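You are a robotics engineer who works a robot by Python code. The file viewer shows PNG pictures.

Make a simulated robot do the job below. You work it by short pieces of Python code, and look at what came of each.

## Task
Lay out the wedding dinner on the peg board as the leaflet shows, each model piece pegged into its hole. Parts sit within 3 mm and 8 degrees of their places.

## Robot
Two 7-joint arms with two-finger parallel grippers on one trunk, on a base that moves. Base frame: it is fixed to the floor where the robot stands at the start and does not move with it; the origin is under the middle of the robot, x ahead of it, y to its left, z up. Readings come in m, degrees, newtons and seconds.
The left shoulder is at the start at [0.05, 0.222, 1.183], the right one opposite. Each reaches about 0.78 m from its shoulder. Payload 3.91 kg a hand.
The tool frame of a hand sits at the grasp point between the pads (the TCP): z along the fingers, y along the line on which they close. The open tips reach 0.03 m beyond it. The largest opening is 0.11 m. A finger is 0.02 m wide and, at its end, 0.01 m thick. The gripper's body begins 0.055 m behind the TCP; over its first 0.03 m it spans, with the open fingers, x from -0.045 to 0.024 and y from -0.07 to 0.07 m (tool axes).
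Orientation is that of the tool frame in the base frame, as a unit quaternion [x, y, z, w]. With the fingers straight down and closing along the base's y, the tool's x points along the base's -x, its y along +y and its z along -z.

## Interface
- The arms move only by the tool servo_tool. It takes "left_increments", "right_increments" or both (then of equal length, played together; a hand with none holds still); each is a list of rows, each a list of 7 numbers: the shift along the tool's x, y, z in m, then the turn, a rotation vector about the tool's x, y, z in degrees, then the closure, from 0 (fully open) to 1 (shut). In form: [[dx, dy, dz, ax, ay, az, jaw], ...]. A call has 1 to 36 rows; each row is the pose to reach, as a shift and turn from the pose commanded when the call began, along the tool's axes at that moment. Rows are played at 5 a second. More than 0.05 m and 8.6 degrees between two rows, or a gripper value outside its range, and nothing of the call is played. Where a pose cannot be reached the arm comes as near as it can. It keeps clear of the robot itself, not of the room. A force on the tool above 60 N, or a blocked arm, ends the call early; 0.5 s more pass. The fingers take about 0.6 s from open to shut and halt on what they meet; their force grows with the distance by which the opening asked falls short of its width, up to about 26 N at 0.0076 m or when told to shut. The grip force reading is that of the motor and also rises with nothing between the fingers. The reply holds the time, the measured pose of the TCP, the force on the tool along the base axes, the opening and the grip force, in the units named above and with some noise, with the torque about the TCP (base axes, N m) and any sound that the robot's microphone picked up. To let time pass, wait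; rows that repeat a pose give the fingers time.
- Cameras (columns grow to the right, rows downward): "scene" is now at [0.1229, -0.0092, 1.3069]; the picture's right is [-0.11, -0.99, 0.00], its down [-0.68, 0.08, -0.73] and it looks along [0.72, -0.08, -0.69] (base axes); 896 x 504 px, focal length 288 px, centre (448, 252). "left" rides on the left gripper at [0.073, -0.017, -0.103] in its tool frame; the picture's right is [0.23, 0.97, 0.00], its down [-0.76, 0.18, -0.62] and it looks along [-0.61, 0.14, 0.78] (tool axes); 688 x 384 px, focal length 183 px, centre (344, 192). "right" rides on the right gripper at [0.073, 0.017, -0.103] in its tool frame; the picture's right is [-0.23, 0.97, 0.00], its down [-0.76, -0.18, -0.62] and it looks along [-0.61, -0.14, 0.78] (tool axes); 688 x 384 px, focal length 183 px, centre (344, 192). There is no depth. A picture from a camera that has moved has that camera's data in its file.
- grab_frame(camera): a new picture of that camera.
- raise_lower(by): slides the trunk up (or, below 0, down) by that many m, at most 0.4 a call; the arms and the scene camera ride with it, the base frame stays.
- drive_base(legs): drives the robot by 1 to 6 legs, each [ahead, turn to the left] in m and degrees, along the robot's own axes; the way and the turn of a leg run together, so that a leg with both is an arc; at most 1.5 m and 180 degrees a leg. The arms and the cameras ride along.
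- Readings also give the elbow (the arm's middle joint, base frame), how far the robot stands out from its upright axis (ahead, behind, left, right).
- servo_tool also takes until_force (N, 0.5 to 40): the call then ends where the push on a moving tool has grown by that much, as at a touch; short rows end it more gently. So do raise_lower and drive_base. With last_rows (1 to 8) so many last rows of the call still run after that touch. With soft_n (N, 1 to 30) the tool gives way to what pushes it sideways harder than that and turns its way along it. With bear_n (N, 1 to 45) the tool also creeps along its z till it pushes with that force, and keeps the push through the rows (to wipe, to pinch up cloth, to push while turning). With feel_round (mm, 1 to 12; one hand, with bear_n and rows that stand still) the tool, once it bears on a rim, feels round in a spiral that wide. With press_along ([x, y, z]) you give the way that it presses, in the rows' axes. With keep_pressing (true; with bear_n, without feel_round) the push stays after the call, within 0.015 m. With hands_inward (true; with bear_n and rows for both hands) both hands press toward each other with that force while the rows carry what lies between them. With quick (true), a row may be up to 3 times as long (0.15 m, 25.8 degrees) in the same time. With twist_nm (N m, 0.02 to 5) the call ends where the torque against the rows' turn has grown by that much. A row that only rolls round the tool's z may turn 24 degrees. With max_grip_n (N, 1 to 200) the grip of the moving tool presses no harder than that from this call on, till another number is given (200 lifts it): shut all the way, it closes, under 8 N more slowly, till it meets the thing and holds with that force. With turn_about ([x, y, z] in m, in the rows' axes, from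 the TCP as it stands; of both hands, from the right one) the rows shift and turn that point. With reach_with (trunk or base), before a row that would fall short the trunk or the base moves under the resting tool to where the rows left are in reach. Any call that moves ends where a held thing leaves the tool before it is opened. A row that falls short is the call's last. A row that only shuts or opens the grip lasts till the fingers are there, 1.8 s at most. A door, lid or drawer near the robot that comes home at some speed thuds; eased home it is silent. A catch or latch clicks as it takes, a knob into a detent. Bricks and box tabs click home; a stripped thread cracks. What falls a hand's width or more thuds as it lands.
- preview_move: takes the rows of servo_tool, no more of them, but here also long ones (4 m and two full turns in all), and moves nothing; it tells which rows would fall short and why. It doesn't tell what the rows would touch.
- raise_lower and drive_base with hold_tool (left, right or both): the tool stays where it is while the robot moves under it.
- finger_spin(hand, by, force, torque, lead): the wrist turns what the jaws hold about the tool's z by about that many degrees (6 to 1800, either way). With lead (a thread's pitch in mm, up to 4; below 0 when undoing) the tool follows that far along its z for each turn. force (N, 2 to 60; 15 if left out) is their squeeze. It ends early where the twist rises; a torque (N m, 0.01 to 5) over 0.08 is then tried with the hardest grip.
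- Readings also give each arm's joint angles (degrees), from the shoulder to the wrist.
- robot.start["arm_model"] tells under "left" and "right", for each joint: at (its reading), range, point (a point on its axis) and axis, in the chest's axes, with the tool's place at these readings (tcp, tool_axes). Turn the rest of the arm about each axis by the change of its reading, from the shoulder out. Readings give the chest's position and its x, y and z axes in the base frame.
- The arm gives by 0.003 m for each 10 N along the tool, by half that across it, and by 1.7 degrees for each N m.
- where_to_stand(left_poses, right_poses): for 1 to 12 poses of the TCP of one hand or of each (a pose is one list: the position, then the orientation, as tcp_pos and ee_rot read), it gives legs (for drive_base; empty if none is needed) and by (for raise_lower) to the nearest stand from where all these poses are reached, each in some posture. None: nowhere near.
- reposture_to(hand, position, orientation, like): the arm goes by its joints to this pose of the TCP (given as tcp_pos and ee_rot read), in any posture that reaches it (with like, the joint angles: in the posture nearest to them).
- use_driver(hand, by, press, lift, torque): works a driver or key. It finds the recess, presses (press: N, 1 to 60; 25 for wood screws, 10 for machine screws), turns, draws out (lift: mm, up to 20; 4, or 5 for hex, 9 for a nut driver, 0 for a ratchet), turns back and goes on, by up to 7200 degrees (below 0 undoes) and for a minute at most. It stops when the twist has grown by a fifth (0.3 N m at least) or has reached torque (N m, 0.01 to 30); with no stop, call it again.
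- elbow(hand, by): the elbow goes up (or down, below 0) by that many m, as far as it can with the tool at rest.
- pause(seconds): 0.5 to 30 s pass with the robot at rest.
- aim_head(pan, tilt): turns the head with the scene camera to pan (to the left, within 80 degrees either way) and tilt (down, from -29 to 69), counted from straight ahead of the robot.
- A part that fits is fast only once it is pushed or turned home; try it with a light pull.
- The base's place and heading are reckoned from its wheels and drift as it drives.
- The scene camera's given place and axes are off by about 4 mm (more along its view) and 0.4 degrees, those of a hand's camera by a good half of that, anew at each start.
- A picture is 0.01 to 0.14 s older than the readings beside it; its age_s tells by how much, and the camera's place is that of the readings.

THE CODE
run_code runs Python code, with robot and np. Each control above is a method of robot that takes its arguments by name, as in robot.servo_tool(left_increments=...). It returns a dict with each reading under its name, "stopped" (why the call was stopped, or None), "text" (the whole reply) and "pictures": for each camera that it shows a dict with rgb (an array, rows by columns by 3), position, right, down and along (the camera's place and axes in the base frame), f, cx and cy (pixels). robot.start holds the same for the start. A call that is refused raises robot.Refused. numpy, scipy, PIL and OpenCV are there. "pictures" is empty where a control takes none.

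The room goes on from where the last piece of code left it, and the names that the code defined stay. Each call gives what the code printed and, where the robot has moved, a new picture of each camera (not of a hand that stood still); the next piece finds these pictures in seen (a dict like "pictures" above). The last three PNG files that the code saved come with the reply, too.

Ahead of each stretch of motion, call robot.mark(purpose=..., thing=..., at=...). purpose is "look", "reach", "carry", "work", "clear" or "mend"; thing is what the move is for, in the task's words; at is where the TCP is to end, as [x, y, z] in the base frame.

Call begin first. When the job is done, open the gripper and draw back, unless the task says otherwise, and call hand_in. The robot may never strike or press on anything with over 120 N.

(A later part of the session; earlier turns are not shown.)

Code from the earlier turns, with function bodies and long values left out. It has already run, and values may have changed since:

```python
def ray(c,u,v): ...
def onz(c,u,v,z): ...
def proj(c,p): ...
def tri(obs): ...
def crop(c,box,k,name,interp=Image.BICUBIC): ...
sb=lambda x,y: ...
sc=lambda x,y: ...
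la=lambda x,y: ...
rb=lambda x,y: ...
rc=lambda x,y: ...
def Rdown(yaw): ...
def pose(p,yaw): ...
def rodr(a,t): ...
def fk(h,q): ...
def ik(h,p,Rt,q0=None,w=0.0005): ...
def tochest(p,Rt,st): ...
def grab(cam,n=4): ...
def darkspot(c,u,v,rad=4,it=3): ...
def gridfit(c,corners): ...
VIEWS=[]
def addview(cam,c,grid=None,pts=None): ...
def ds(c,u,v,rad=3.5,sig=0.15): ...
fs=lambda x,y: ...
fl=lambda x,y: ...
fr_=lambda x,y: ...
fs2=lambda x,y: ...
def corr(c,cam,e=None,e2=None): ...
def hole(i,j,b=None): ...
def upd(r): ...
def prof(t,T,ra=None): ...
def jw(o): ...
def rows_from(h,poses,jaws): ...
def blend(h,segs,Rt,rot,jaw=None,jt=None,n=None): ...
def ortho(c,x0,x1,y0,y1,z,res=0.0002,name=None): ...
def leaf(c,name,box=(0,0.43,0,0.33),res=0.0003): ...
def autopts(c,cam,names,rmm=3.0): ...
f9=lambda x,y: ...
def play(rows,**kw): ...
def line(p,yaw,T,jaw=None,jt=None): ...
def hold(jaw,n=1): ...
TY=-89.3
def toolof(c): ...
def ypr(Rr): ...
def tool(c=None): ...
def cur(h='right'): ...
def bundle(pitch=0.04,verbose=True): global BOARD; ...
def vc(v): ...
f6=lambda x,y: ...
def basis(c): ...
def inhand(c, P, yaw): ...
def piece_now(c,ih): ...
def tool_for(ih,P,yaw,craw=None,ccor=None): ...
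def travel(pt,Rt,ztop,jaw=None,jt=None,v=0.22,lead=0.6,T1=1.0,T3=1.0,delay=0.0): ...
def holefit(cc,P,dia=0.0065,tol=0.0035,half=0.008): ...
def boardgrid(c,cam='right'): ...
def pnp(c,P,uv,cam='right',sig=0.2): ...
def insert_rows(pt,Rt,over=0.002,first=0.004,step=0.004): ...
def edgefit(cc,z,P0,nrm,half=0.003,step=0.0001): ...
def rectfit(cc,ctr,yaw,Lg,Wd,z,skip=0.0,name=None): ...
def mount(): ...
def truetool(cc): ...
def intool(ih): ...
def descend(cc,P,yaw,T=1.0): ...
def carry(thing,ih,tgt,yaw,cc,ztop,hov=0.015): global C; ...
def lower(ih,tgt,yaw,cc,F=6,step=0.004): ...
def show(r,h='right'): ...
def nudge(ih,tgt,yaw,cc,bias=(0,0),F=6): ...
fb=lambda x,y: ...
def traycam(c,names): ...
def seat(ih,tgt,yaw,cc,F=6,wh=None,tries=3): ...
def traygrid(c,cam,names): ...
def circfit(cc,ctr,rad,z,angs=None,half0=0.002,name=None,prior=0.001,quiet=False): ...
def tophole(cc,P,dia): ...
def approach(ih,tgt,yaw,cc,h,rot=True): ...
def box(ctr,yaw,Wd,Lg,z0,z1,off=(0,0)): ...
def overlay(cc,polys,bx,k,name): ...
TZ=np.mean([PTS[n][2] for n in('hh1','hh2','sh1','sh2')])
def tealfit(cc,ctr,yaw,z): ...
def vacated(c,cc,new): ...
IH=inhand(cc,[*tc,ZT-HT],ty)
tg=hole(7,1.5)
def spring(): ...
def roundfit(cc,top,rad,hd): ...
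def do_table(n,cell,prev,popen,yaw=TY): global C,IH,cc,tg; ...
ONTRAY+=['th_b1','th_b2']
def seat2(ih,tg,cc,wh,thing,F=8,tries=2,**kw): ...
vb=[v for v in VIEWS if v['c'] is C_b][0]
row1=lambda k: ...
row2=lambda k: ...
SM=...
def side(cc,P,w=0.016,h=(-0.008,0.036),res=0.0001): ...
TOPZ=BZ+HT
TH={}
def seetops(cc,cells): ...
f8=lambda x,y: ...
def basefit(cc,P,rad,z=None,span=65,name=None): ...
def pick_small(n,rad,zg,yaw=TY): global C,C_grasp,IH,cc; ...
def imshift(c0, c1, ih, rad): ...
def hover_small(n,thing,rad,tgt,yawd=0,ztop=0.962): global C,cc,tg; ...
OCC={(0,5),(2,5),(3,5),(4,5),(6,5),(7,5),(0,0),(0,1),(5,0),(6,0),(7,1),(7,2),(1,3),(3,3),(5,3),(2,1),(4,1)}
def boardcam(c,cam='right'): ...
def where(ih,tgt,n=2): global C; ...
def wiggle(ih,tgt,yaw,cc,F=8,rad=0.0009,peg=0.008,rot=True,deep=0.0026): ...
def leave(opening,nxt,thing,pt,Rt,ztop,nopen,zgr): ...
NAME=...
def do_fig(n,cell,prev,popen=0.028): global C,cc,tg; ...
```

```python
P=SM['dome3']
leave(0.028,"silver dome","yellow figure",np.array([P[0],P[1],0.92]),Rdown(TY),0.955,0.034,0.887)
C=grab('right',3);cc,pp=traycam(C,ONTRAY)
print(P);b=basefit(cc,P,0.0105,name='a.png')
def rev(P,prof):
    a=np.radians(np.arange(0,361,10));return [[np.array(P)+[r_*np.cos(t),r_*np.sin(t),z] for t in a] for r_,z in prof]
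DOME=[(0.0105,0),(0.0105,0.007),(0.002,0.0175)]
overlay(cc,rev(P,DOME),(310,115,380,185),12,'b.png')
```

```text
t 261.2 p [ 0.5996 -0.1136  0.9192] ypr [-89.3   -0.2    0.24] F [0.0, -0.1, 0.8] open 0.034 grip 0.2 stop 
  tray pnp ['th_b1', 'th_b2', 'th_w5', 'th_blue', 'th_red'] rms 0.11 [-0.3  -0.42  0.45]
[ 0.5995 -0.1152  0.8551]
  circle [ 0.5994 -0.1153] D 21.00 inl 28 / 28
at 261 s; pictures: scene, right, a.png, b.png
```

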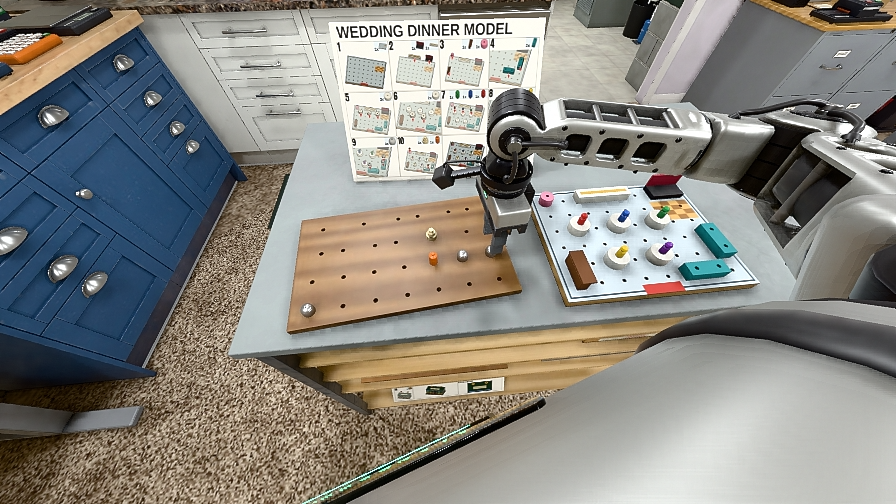

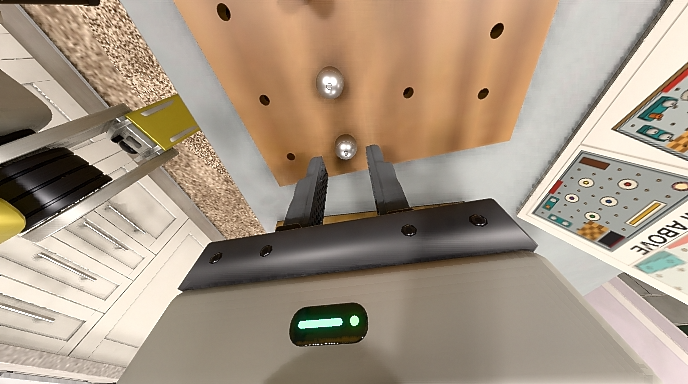

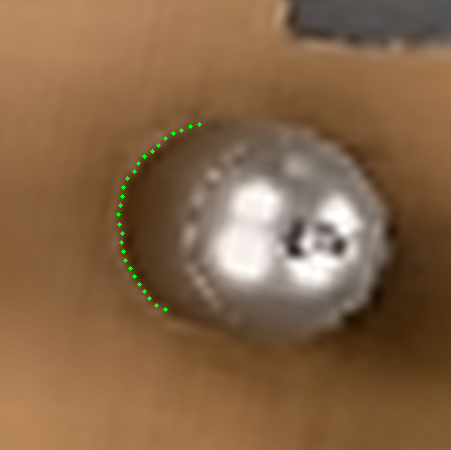

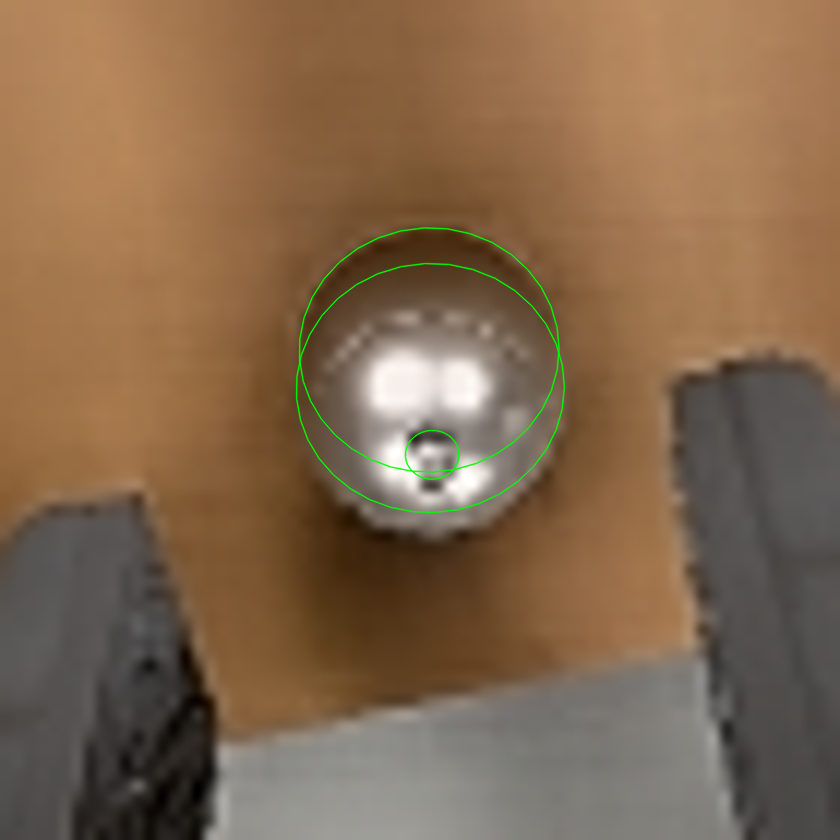

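```python
def scenecam(Cs):
    c0=corr(Cs,'scene');g={}
    for i in range(8):
        for j in range(6):
            if (i,j) in OCC or (i>=6 and j in(3,4)): continue
            q=holefit(c0,hole(i,j),tol=0.003)
            if q: g[(i,j)]=q[0]
    for it in range(6):
        cs,e,rms=pnp(Cs,[hole(*k) for k in g],list(g.values()),'scene')
        res={k:np.linalg.norm(proj(cs,hole(*k))-v) for k,v in g.items()};w=max(res,key=res.get)
        if res[w]<0.35: break
        g.pop(w)
    print('  scene holes',len(g),'rms %.2f'%rms);return cs
Cs=grab('scene',4);cs=scenecam(Cs)
seetops(cs,[(5,0),(6,0),(7,1),(7,2),(0,5)])
pick_small('dome3',0.0105,0.032)
tgt=np.mean(TH[(7,2)],0) if (7,2) in TH else np.r_[hole(7,2)[:2],TOPZ]
hover_small('dome3',"silver dome",0.0105,tgt)
seetops(cc,[(5,0),(6,0),(7,1)])
ortho(cc,0.47,0.60,-0.58,-0.43,TOPZ,0.00015,'c.png');
```

```text
scene holes 24 rms 0.06
  top (5, 0) [0.44 0.32] D 7.1 
  top (6, 0) [0.51 0.36] D 7.1 
  top (7, 1) [-0.11 -0.18] D 7.1 
  top (7, 2) [-0.39  0.1 ] D 7.2 
  top (0, 5) [ 0.43 -0.67] D 7.0 
  circle [ 0.5994 -0.1153] D 21.00 inl 28 / 28
  descend by [  0.2  -1.1 -31.5]
t 262.5 p [ 0.6008 -0.1131  0.8868] ypr [-89.22   0.06  -0.17] F [-0.8, -0.1, 0.5] open 0.034 grip 0.0 stop 
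t 263.1 p [ 0.6008 -0.1131  0.8867] ypr [-89.21   0.07  -0.17] F [-0.2, 0.5, -0.1] open 0.0189 grip 26.0 stop 
  tray pnp ['th_b1', 'th_b2', 'th_w5', 'th_blue', 'th_red'] rms 0.12 [-0.4   0.46  0.62]
  circle [ 0.6005 -0.1159] D 21.00 inl 21 / 24
in tool raw [-2.1207  0.6087 31.4217] moved [ 1.1064 -0.5659  0.    ]
t 267.1 p [ 0.5622 -0.533   0.9247] ypr [-89.29  -0.03  -0.3 ] F [0.1, 0.8, -0.3] open 0.0189 grip 26.4 stop 
  holes 5 rms 0.08 off mm [-1.99 -0.83 15.6 ] tilt [ 0.08 -0.03]
  circle [ 0.5618 -0.5331] D 21.00 inl 22 / 24
slip [-0.0216  0.1403  0.    ] (np.int64(0), np.int64(-2), 0.4)
  top (5, 0) [0.35 0.34] D 7.0 
  top (6, 0) [0.35 0.36] D 7.0 
  top (7, 1) [-0.3 -0.2] D 7.0
at 267 s; pictures: scene, right, a.png, b.png, c.png
```

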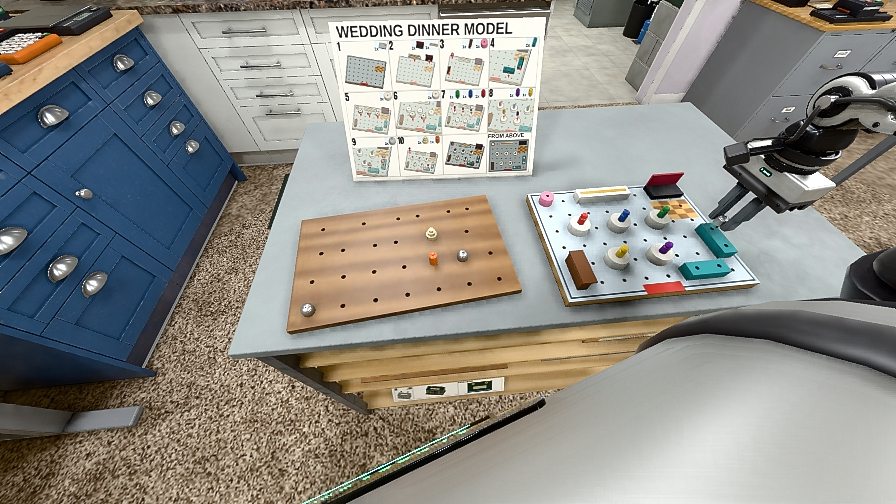

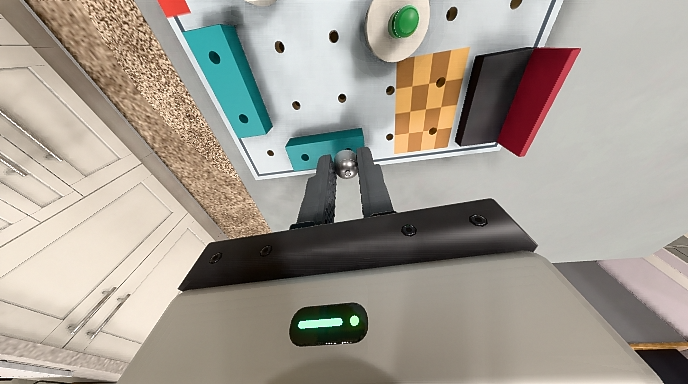

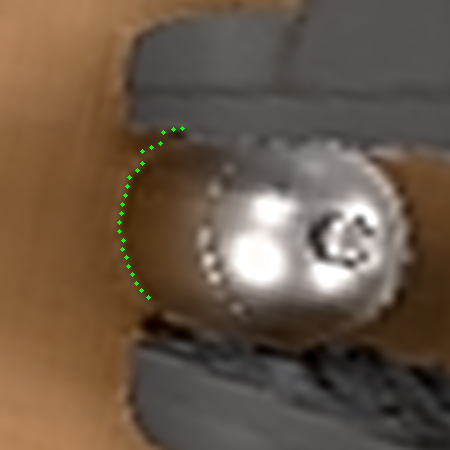

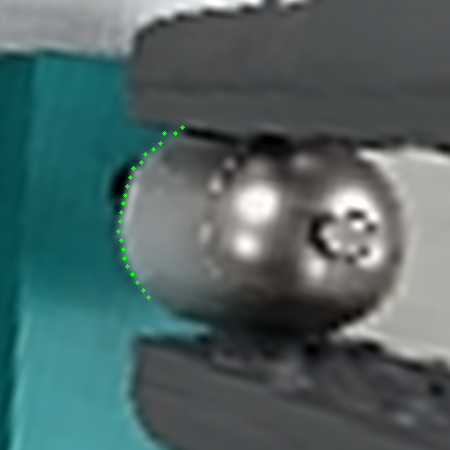

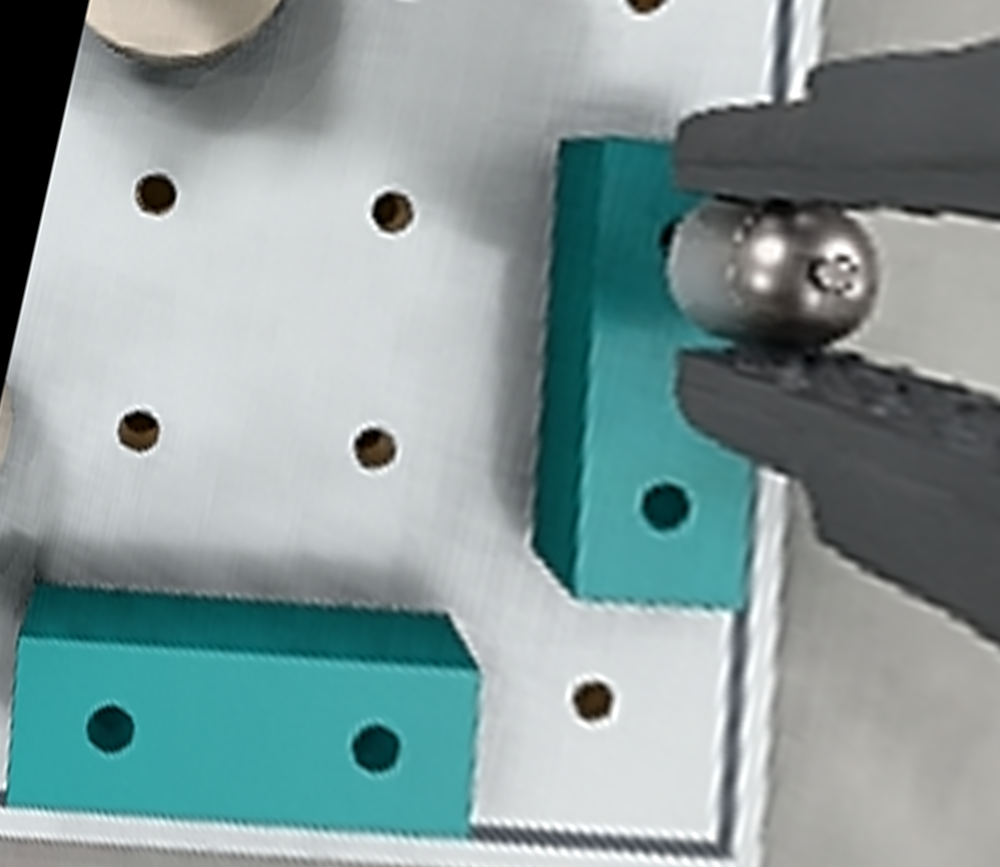

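```python
def finish(n,rad,cell,tries=2):
    global cc
    cc,ok=seat2(IH,tg,cc,lambda:where(IH,tg)[0],NAME[n],F=7,tries=tries,deep=0.0022);print('SEATED' if ok else 'NOT SEATED')
    Pn,Rn=piece_now(cc,IH);b=basefit(cc,Pn,rad,span=55,name='b.png');print('slip',(b-Pn)*1e3,'from nominal',(b-hole(*cell))[:2]*1e3)
    Cs=grab('scene',3);u,v=proj(corr(Cs,'scene'),tg).astype(int);crop(Cs,(u-40,v-40,u+50,v+25),10,'c.png');return ok
ok=finish('dome3',0.0105,(7,2),tries=1)
```

```text
t 270.0 p [ 0.5652 -0.5292  0.9177] ypr [-89.25   0.    -0.27] F [-0.9, -0.4, 0.7] open 0.0189 grip 26.2 stop stopped in row 12 (right hand): the force on the tool changed by as much as
  rows 13
  holes 6 rms 0.07 off mm [0.79 1.65 8.  ] tilt [ 0.05 -0.03]
t 273.0 p [ 0.5643 -0.5322  0.9086] ypr [-89.24  -0.06   0.15] F [-0.3, -0.4, 0.8] open 0.0189 grip 26.2 stop stopped in row 11 (right hand): the force on the tool changed by as much as
  rows 11
  holes 5 rms 0.11 off mm [-0.11 -0.64 -1.29] tilt [-0.38 -0.08]
SEATED
  circle [ 0.5639 -0.5332] D 21.00 inl 17 / 24
slip [ 0.2133 -0.0972  0.    ] from nominal [-0.2881 -0.6395]
at 273 s; pictures: scene, right, b.png, c.png
```

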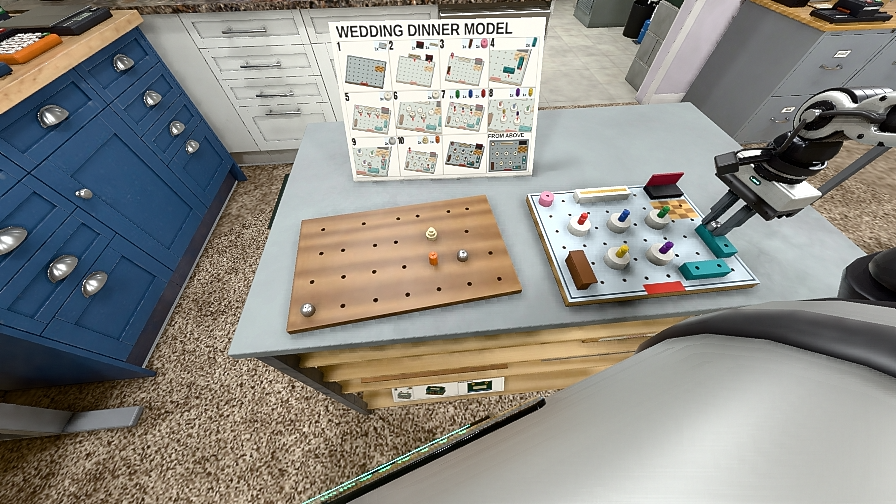

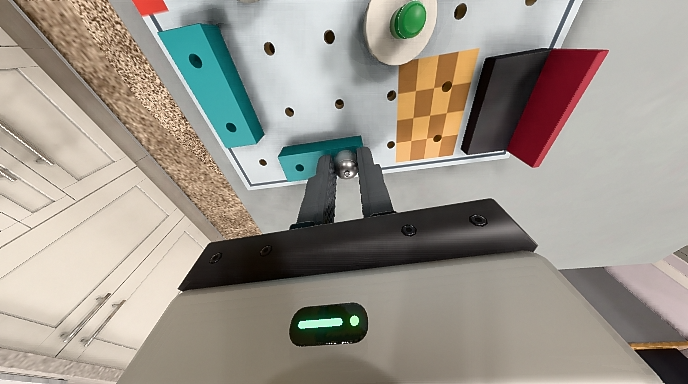

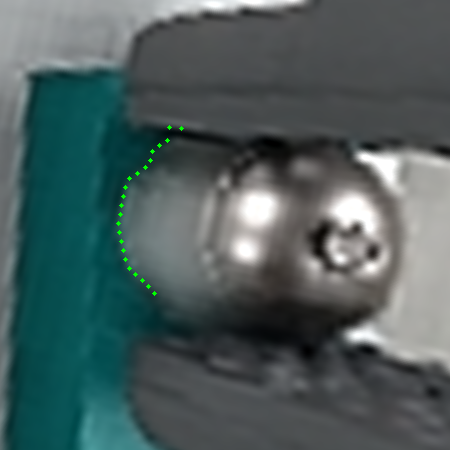

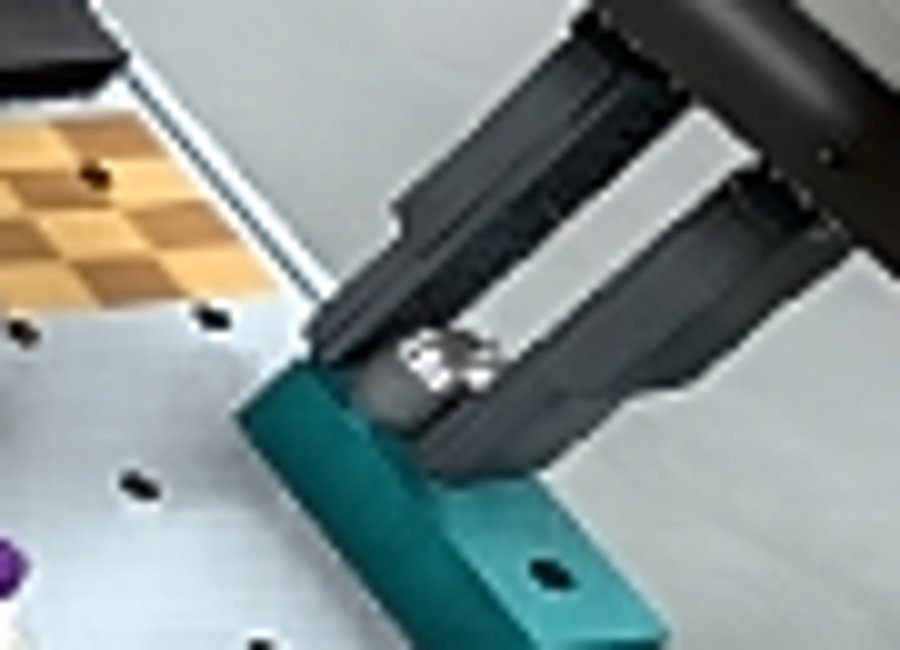

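```python
def do_small(n,rad,zg,cell,prev,popen,nopen,yawd=0,hz=0.92):
    global C,cc,tg
    P=SM[n]
    leave(popen,NAME[n],prev,np.array([P[0],P[1],hz]),Rdown(TY),0.955,nopen,0.887)
    C=grab('right',3);cc,pp=traycam(C,ONTRAY)
    Cs=grab('scene',4)
    try:
        cs=scenecam(Cs);TH.pop(cell,None) if holefit(cs,np.r_[hole(*cell)[:2],TOPZ],dia=0.007) else None;seetops(cs,[cell])
    except Exception as e: print('scene',e)
    pick_small(n,rad,zg)
    tgt=np.mean(TH[cell],0);print('target',(tgt-hole(*cell))*1e3)
    sl=hover_small(n,NAME[n],rad,tgt,yawd);assert np.linalg.norm(sl)<0.0008
do_small('dome2',0.0105,0.032,(7,1),"silver dome",0.034,0.034,yawd=-90)
ok=finish('dome2',0.0105,(7,1))
```

```text
t 277.6 p [ 0.5999 -0.0582  0.9216] ypr [-89.2    0.27  -0.13] F [0.2, 0.0, -0.4] open 0.0337 grip 0.2 stop 
  tray pnp ['th_b1', 'th_b2', 'th_w5', 'th_green', 'th_blue', 'th_dome3'] rms 0.13 [0.08 0.04 0.62]
  scene holes 23 rms 0.06
  circle [ 0.5986 -0.0614] D 21.00 inl 28 / 28
  descend by [ -1.2  -2.  -34. ]
t 278.9 p [ 0.5995 -0.0638  0.8864] ypr [-89.24  -0.27   0.32] F [0.3, -0.2, 0.1] open 0.0337 grip 0.1 stop 
t 279.5 p [ 0.5986 -0.0633  0.8874] ypr [-89.35  -0.38   0.33] F [0.9, 0.5, 0.3] open 0.0188 grip 25.9 stop 
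  tray pnp ['th_b1', 'th_b2', 'th_w5', 'th_green', 'th_blue'] rms 0.10 [ 0.16 -1.03  0.53]
  circle [ 0.599  -0.0617] D 21.00 inl 21 / 24
in tool raw [ 1.3046  0.0892 31.2017] moved [ 0.3504 -0.2865  0.    ]
target [-0.2069 -0.1895 19.    ]
t 283.8 p [ 0.5237 -0.53    0.9221] ypr [-179.25   -0.66    0.07] F [0.9, -0.2, -0.4] open 0.0188 grip 25.9 stop 
  holes 15 rms 0.05 off mm [ 1.41  0.04 13.45] tilt [ 0.25 -0.26]
  circle [ 0.5257 -0.5296] D 21.00 inl 21 / 24
slip [0.195  0.1592 0.    ] (np.int64(-2), np.int64(-3), 0.58)
t 286.8 p [ 0.5211 -0.5283  0.9092] ypr [-179.37   -0.54    0.52] F [0.0, -2.4, 0.7] open 0.0188 grip 26.2 stop stopped in row 12 (right hand): the force on the tool changed by as much as
  rows 12
  holes 15 rms 0.08 off mm [-0.74  1.29  0.25] tilt [-0.19 -0.17]
SEATED
  circle [ 0.5235 -0.5285] D 21.00 inl 21 / 24
slip [0.0672 0.0029 0.    ] from nominal [-0.8833  1.1056]
at 287 s; pictures: scene, right, a.png, b.png, c.png
```

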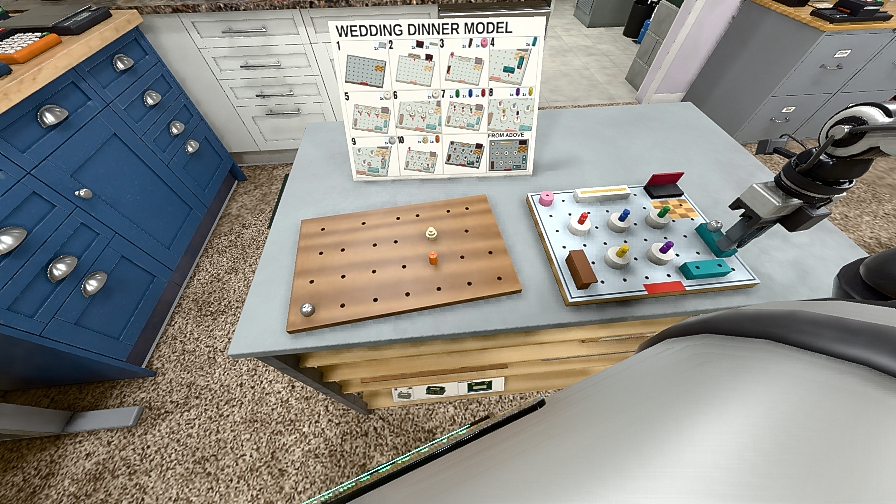

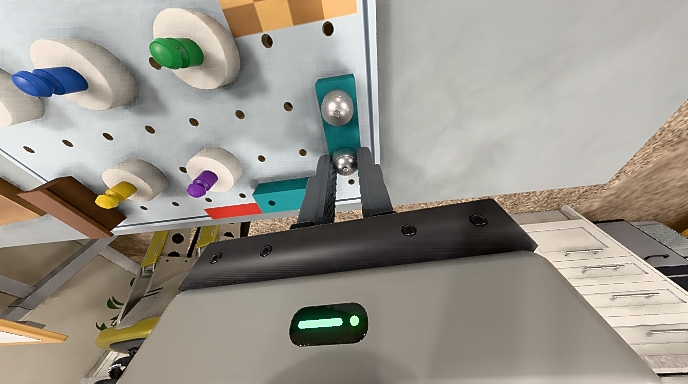

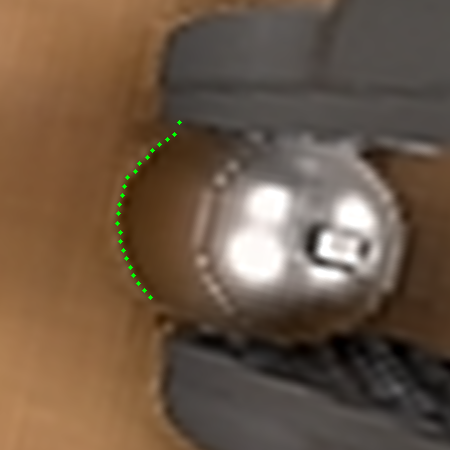

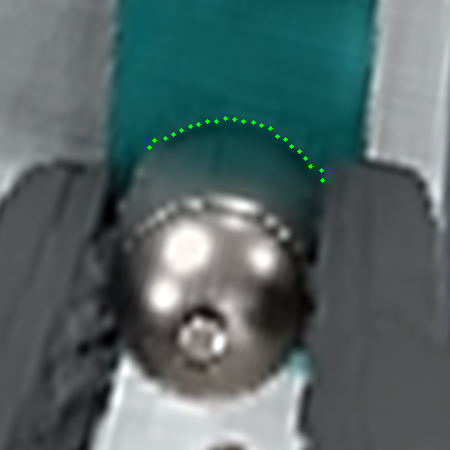

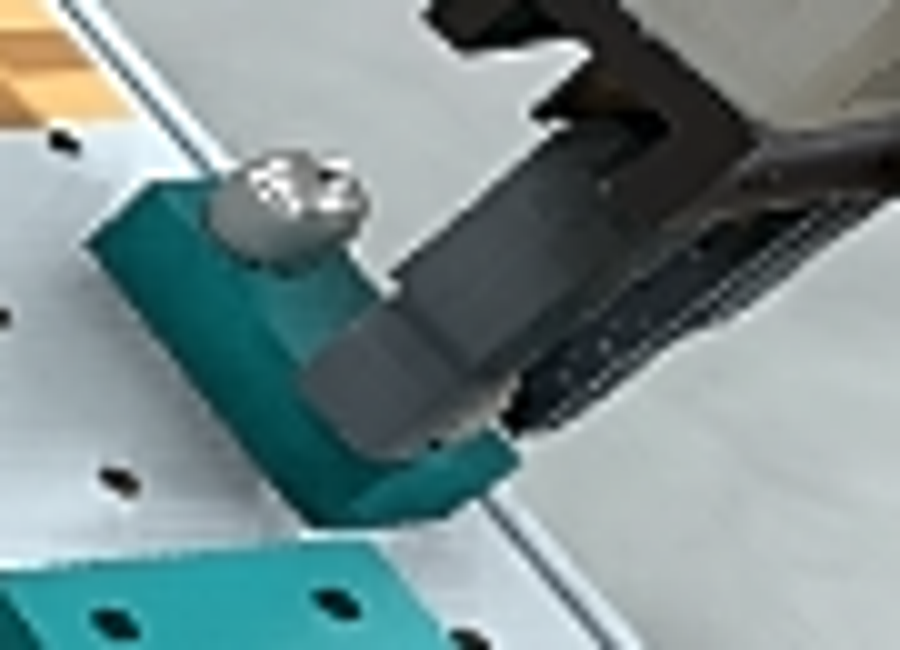

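```python
C_71=C;cc_71=cc
do_small('dome1',0.0105,0.032,(5,0),"silver dome",0.034,0.034)
ok=finish('dome1',0.0105,(5,0))
```

```text
t 292.5 p [0.5372 0.2072 0.9209] ypr [-89.39   0.04  -0.21] F [-0.5, 0.3, -0.4] open 0.0338 grip 0.2 stop 
  tray pnp ['hh1', 'hh2', 'th_pink', 'th_tA1', 'th_tA2', 'th_w2', 'th_w1'] rms 0.07 [ 0.36 -0.67  0.28]
  scene holes 6 rms 0.06
  circle [0.5389 0.2078] D 21.00 inl 28 / 28
  descend by [  1.3   1.2 -33.1]
t 293.8 p [0.539  0.2087 0.8875] ypr [-88.91  -0.04   0.27] F [0.2, -0.7, -0.5] open 0.0338 grip 0.1 stop 
t 294.4 p [0.5387 0.2086 0.8877] ypr [-88.91  -0.03   0.19] F [-1.1, 0.1, 1.2] open 0.0187 grip 26.2 stop 
  tray pnp ['hh1', 'hh2', 'th_tA1', 'th_tA2', 'th_w2', 'th_w1'] rms 0.07 [ 0.76  0.46 -0.58]
  circle [0.5397 0.2073] D 21.00 inl 22 / 24
in tool raw [-1.0927  0.0867 33.3414] moved [ 0.7563 -0.5214  0.    ]
target [ 0.4589  0.3434 19.    ]
t 299.5 p [ 0.4883 -0.4458  0.9251] ypr [-88.9   -0.14   0.33] F [0.7, -0.2, 0.4] open 0.0184 grip 25.5 stop 
  holes 14 rms 0.08 off mm [-2.39  1.52 14.21] tilt [-0.07 -0.05]
  circle [ 0.4882 -0.4447] D 21.00 inl 23 / 24
slip [-0.183   0.2519  0.    ] (np.int64(0), np.int64(-3), 0.47)
t 302.6 p [ 0.4915 -0.4464  0.9118] ypr [-88.87  -0.12   0.28] F [0.4, 0.8, 0.4] open 0.0184 grip 25.6 stop stopped in row 12 (right hand): the force on the tool changed by as much as
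  rows 12
  holes 13 rms 0.06 off mm [-0.57 -0.61  0.13] tilt [-0.01 -0.06]
SEATED
  circle [ 0.4902 -0.4484] D 21.00 inl 20 / 24
slip [-0.006  -1.2939  0.    ] from nominal [-0.1156 -1.5583]
at 303 s; pictures: scene, right, a.png, b.png, c.png
```

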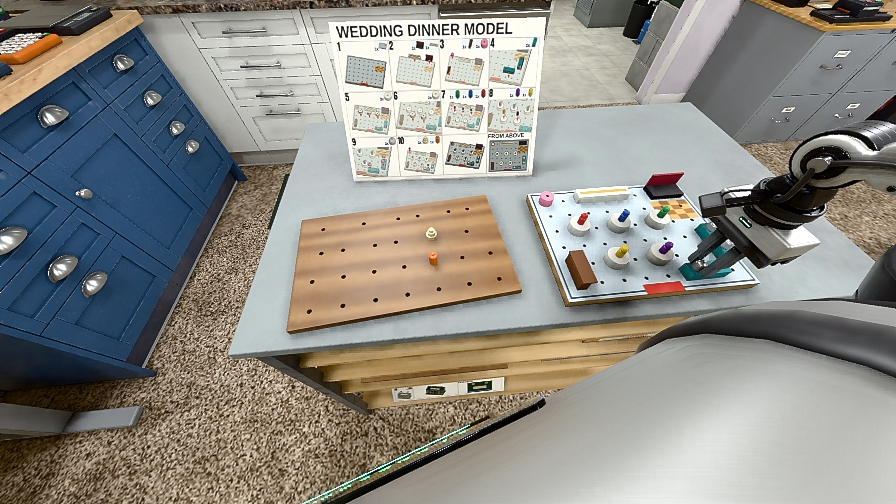

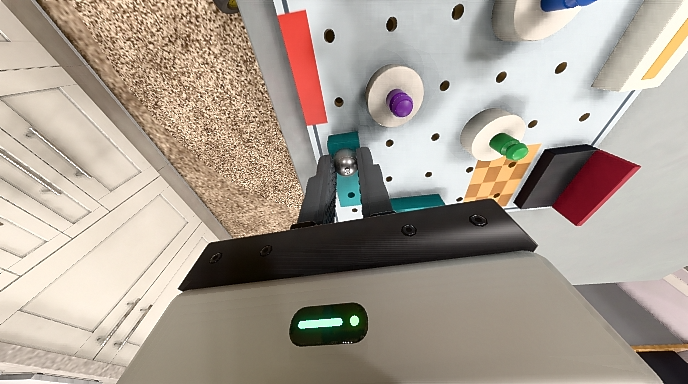

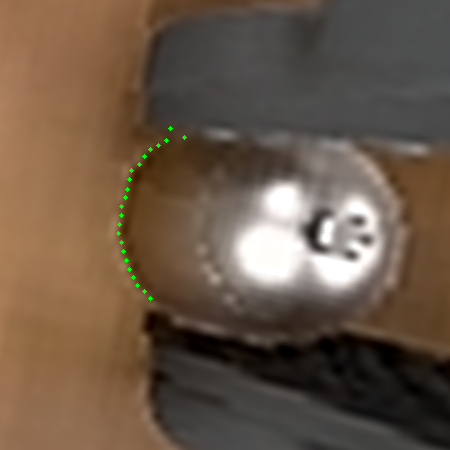

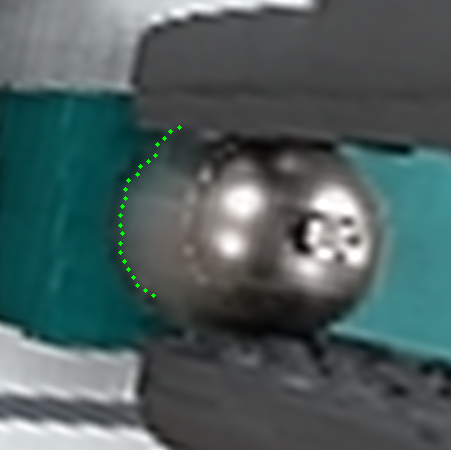

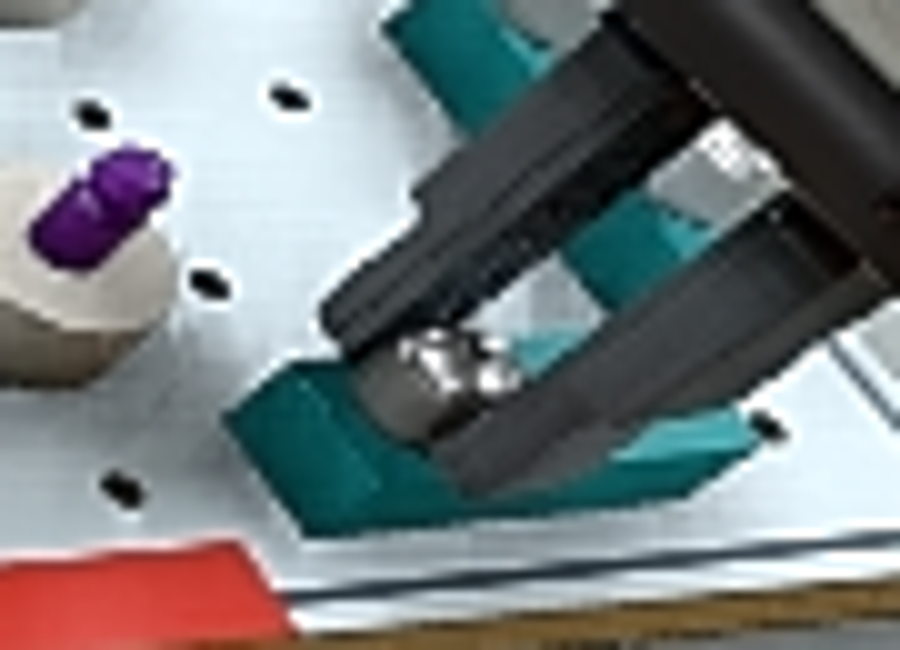

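```python
top=tri([(vc(VIEWS[0]),*fs(905,255)),(vc(VIEWS[1]),*fl(560,525)),(vc(vb),1012/4,345/4)]);print(top)
SM['cake']=np.r_[top[0][:2],TZ];P=SM['cake']
leave(0.034,"cake","silver dome",np.array([P[0],P[1],0.921]),Rdown(TY),0.955,0.035,0.887)
C=grab('right',3);cc,pp=traycam(C,ONTRAY)
b=basefit(cc,P,0.01075,name='a.png');b=basefit(cc,b,0.01075,name='a.png')
circfit(cc,b,0.01075,TZ+0.007);circfit(cc,b,0.00475,TZ+0.02,half0=0.0012)
CAKE=[(0.01075,0),(0.01075,0.007),(0.00775,0.014),(0.00475,0.02)]
overlay(cc,rev(b,CAKE),(310,115,380,185),12,'b.png')
Cs=grab('scene',4);crop(Cs,(520,165,770,310),6,'c.png')
```

```text
(array([ 0.6581, -0.0127,  0.8754]), [array([0.2, 0.8]), array([-0. ,  1.2]), array([-0.7,  0.5])])
t 307.2 p [ 0.6573 -0.0137  0.9221] ypr [-89.44   0.11   0.1 ] F [0.8, -0.2, 1.1] open 0.0348 grip 0.0 stop 
  tray pnp ['sh1', 'sh2', 'th_tB2', 'th_b1', 'th_w5', 'th_w4', 'th_green', 'th_blue', 'th_purple', 'th_yellow'] rms 0.09 [ 0.51 -1.45  0.52]
  circle [ 0.6581 -0.0131] D 21.50 inl 25 / 28
  circle [ 0.658  -0.0131] D 21.50 inl 25 / 28
  circle [ 0.6579 -0.0134] D 21.29 inl 37 / 49
  circle [ 0.6577 -0.0134] D 9.63 inl 37 / 49
at 307 s; pictures: scene, right, a.png, b.png, c.png
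```

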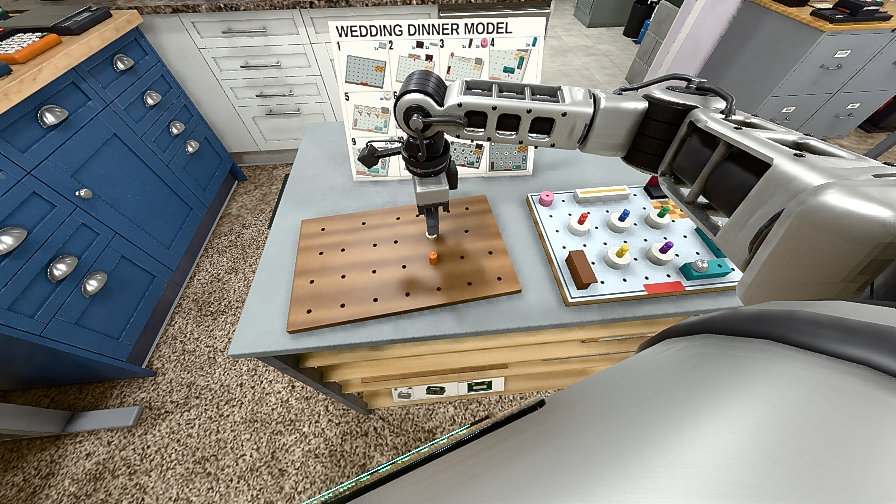

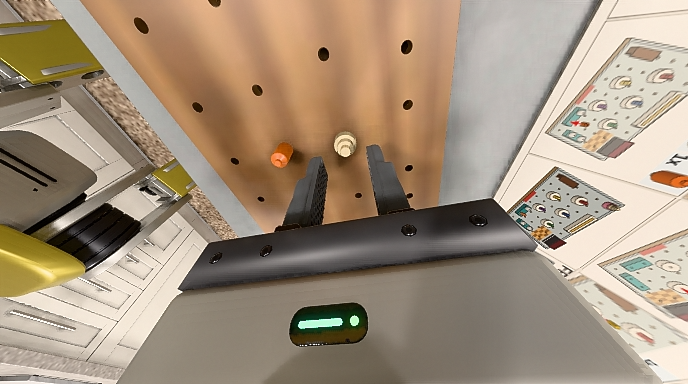

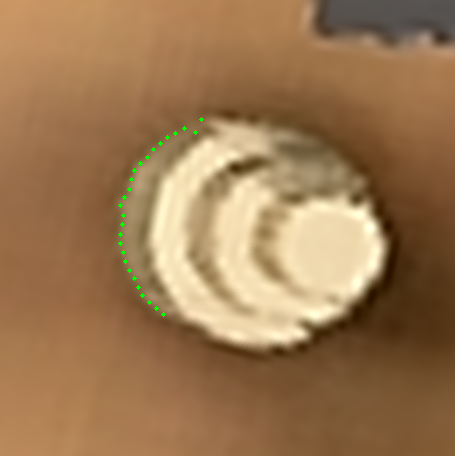

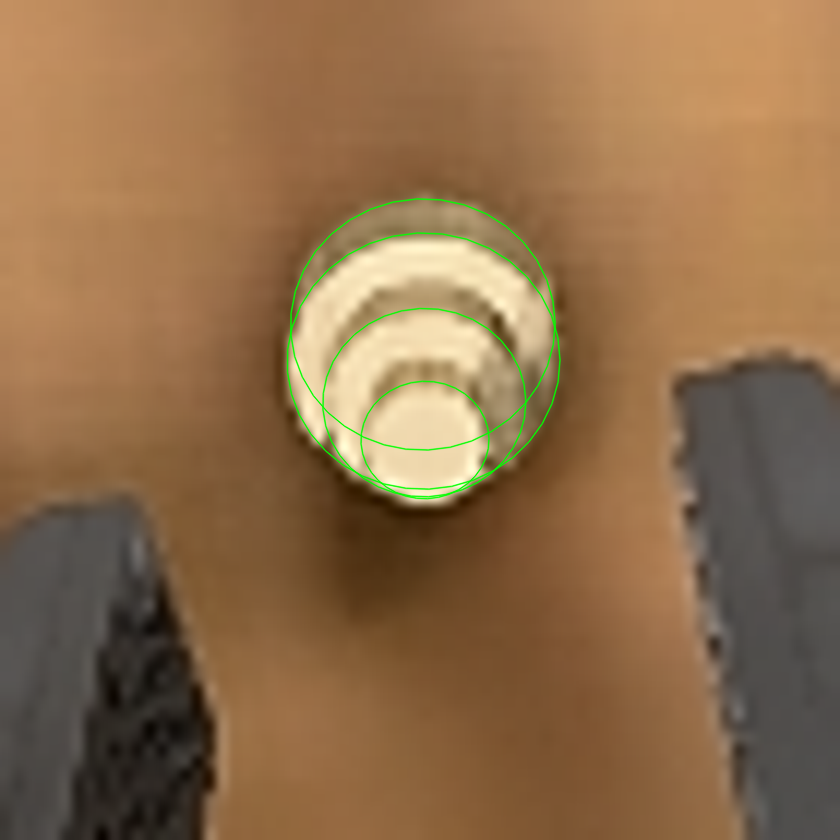

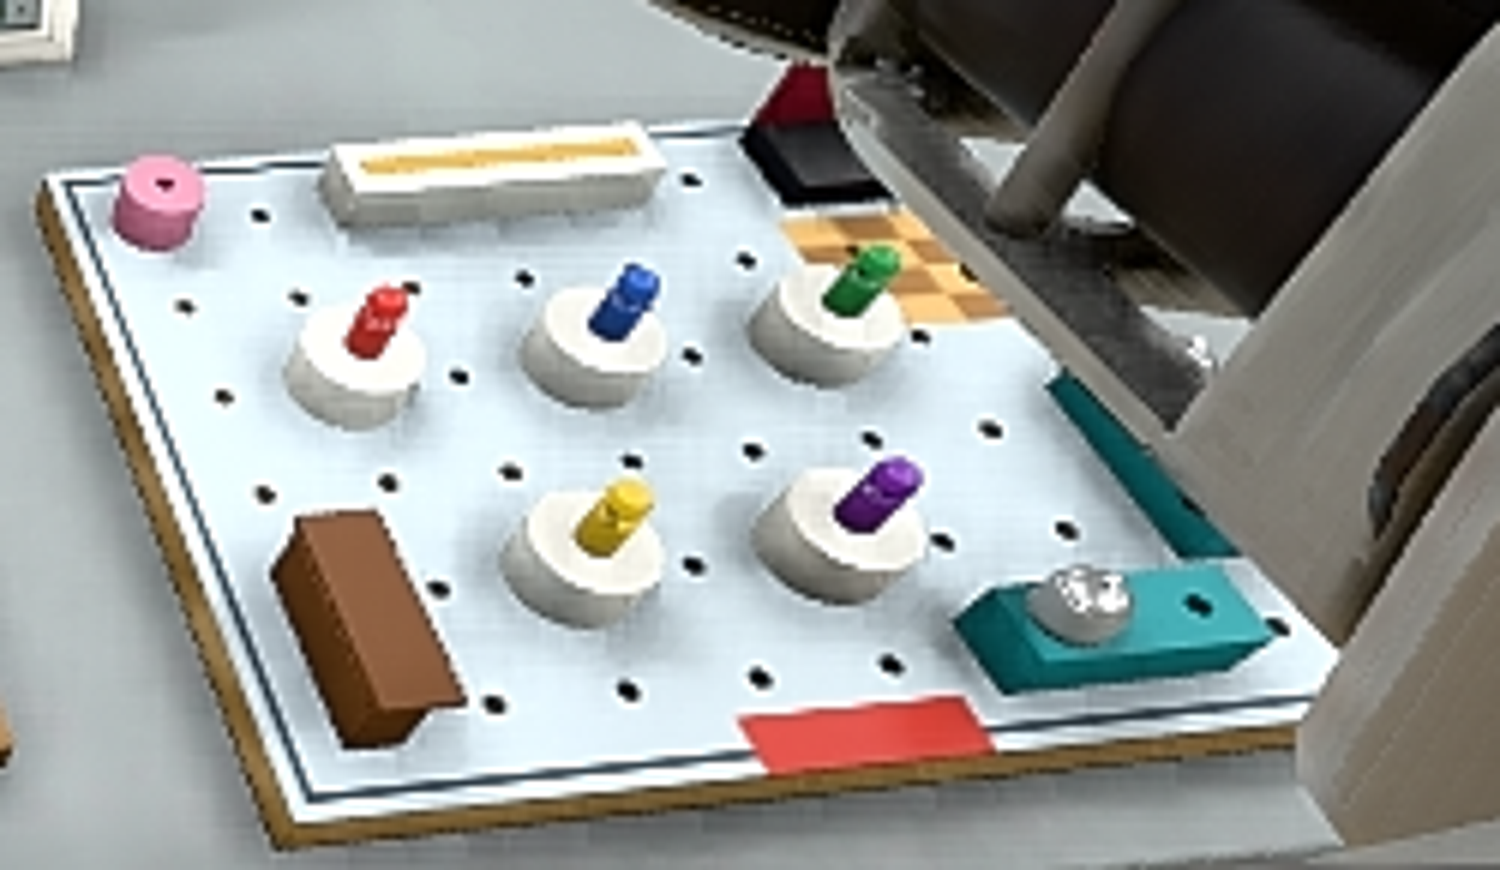

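```python
SM['cake']=np.r_[b[:2],TZ]
pick_small('cake',0.01075,0.032)
tgt=np.r_[hole(0,5)[:2]+[0.00015,-0.0004],TOPZ]
sl=hover_small('cake',"cake",0.01075,tgt)
x=circfit(cc,tg,0.0138,TOPZ,angs=np.arange(25,156,5.),prior=0.00005,name='a.png');d=x[:2]-tg[:2];print('table',d*1e3)
if np.linalg.norm(sl)<0.0008 and np.linalg.norm(d)<0.001:
    ok=finish('cake',0.01075,(0,5))
```

```text
circle [ 0.6581 -0.0131] D 21.50 inl 25 / 28
  descend by [  0.1   0.7 -33.7]
t 308.5 p [ 0.6573 -0.0151  0.8885] ypr [-89.39   0.14   0.16] F [0.7, 0.5, -0.3] open 0.0348 grip 0.0 stop 
t 309.0 p [ 0.6585 -0.0138  0.8863] ypr [-89.35  -0.26  -0.02] F [-0.2, 0.2, 0.7] open 0.0195 grip 26.3 stop 
  tray pnp ['sh1', 'sh2', 'th_tB2', 'th_b1', 'th_w4', 'th_green', 'th_blue', 'th_yellow'] rms 0.15 [-0.77  0.56 -0.91]
  circle [ 0.6577 -0.0133] D 21.50 inl 22 / 24
in tool raw [ 0.4967  0.0353 32.3781] moved [-0.411  -0.1809  0.    ]
t 312.3 p [ 0.705  -0.2634  0.9224] ypr [-89.38  -0.08  -0.31] F [-0.1, -0.7, -0.1] open 0.0195 grip 25.7 stop 
  holes 8 rms 0.08 off mm [ 1.51  0.86 12.53] tilt [0.25 0.24]
  circle [ 0.706  -0.2616] D 21.50 inl 20 / 24
slip [-0.1533  0.0783  0.    ] (np.int64(-2), np.int64(-4), 0.51)
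  circle [ 0.7046 -0.2623] D 27.62 inl 26 / 28
table [-0.0608  0.1991]
t 315.5 p [ 0.7029 -0.2635  0.9079] ypr [-89.44  -0.14  -0.34] F [0.7, 0.1, 1.6] open 0.0195 grip 25.9 stop stopped in row 12 (right hand): the force on the tool changed by as much as
  rows 12
  holes 9 rms 0.06 off mm [-0.92 -0.68 -1.33] tilt [0.3  0.15]
SEATED
  circle [ 0.7037 -0.2636] D 21.50 inl 16 / 24
slip [-0.0723 -0.4148  0.    ] from nominal [-0.8405 -1.4934]
at 315 s; pictures: scene, right, a.png, b.png, c.png
```

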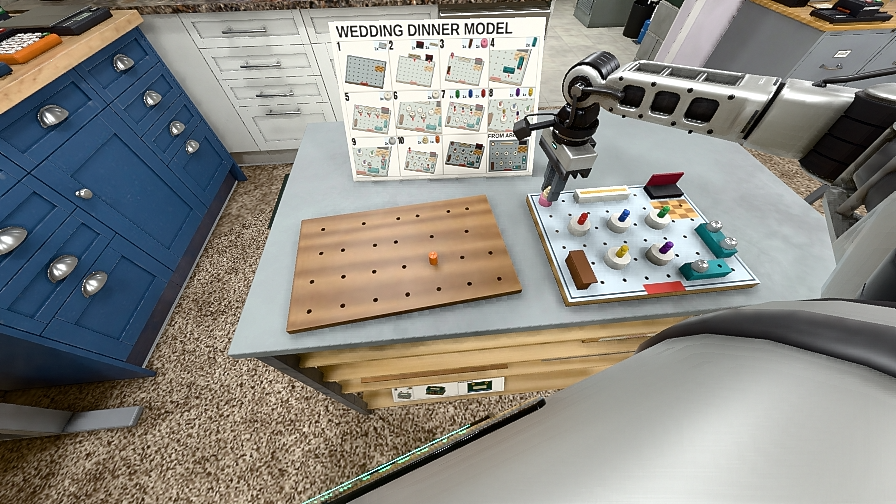

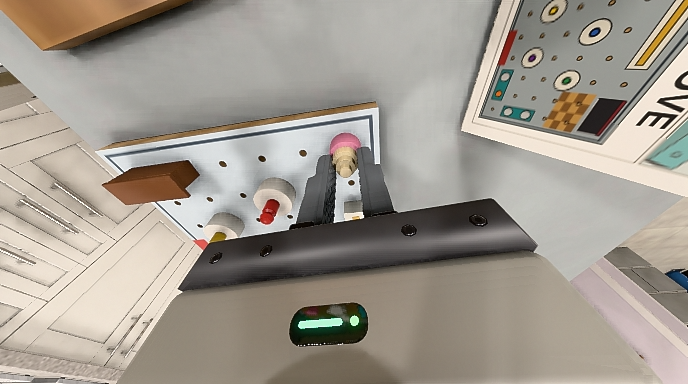

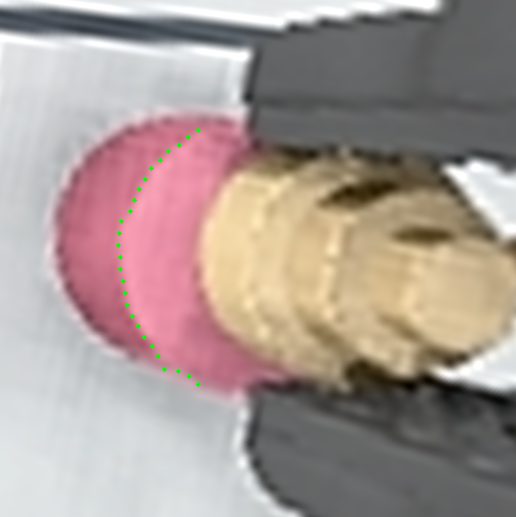

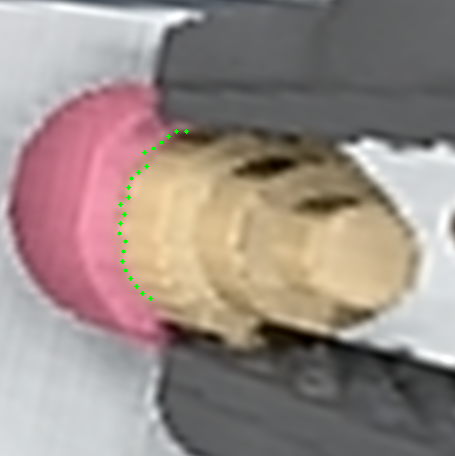

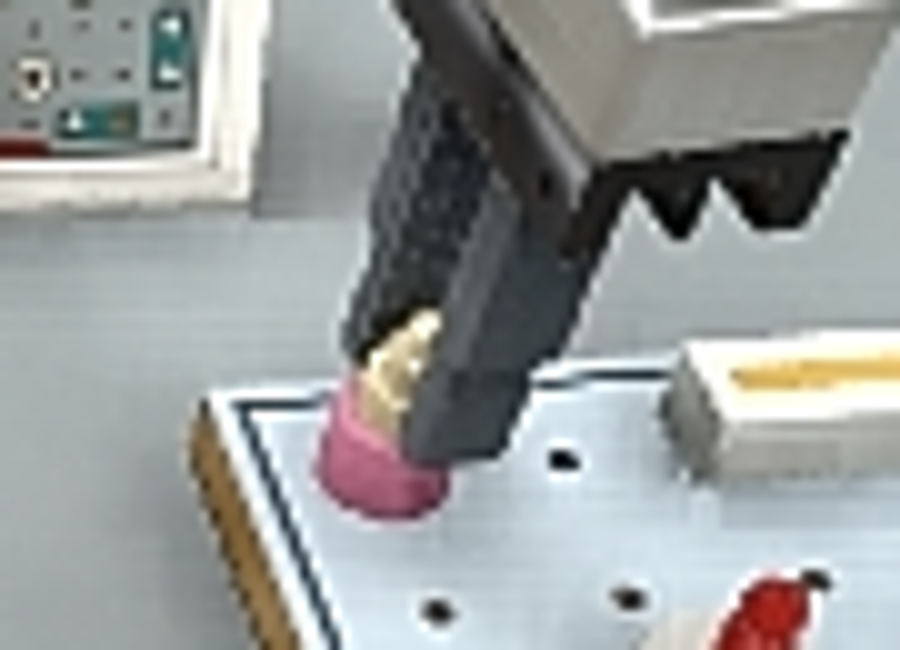

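```python
Cs=grab('scene',4);cs=scenecam(Cs);TH.pop((6,0));seetops(cs,[(6,0)])
do_small('urn',0.0075,0.034,(6,0),"cake",0.035,0.03,hz=0.927)
ok=finish('urn',0.0075,(6,0))
```

```text
scene holes 24 rms 0.07
  top (6, 0) [0.03 0.11] D 7.1 
t 319.4 p [ 0.5974 -0.0074  0.9264] ypr [-89.36   0.04   0.05] F [-0.3, -0.3, 0.1] open 0.0306 grip 0.0 stop 
  tray pnp ['sh1', 'sh2', 'th_tB2', 'th_b1', 'th_b2', 'th_w5', 'th_w4', 'th_green', 'th_yellow', 'th_dome3', 'th_dome2', 'th_cake'] rms 0.16 [ 0.74 -0.17  0.06]
  scene holes 24 rms 0.07
  top (6, 0) [0.03 0.16] D 7.1 
  circle [ 0.5983 -0.0072] D 15.00 inl 22 / 28
  descend by [  0.1   1.  -37.2]
t 320.8 p [ 0.5977 -0.0058  0.8895] ypr [-88.92  -0.03   0.  ] F [-0.2, -0.3, 0.7] open 0.0306 grip 0.1 stop 
t 321.4 p [ 0.5977 -0.0058  0.8894] ypr [-88.91  -0.03  -0.  ] F [-0.3, 0.0, 0.0] open 0.0132 grip 25.9 stop 
  tray pnp ['sh1', 'sh2', 'th_tB2', 'th_b1', 'th_w4', 'th_green', 'th_yellow', 'th_cake'] rms 0.22 [ 0.59 -0.57 -0.18]
  circle [ 0.5984 -0.0075] D 15.00 inl 19 / 24
in tool raw [-2.1405 -0.0497 34.1047] moved [ 0.1348 -0.2292  0.    ]
target [ 0.0319  0.1588 19.    ]
t 325.7 p [ 0.4857 -0.4866  0.9268] ypr [-88.94  -0.03   0.11] F [0.2, 0.2, -0.7] open 0.0132 grip 25.9 stop 
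  holes 7 rms 0.06 off mm [-1.1  -0.52 14.43] tilt [-0.06  0.02]
  circle [ 0.4863 -0.4873] D 15.00 inl 17 / 24
slip [-0.0477 -0.2316  0.    ] (np.int64(0), np.int64(0), 0.33)
t 328.7 p [ 0.488  -0.4854  0.9112] ypr [-88.86   0.02   0.15] F [0.9, -1.1, 1.2] open 0.0132 grip 26.1 stop stopped in row 12 (right hand): the force on the tool changed by as much as
  rows 12
  holes 7 rms 0.10 off mm [ 0.88  0.23 -0.53] tilt [-0.05  0.07]
SEATED
  circle [ 0.4883 -0.4863] D 15.00 inl 21 / 24
slip [-0.0135  0.0367  0.    ] from nominal [0.8954 0.4248]
at 329 s; pictures: scene, right, a.png, b.png, c.png
```

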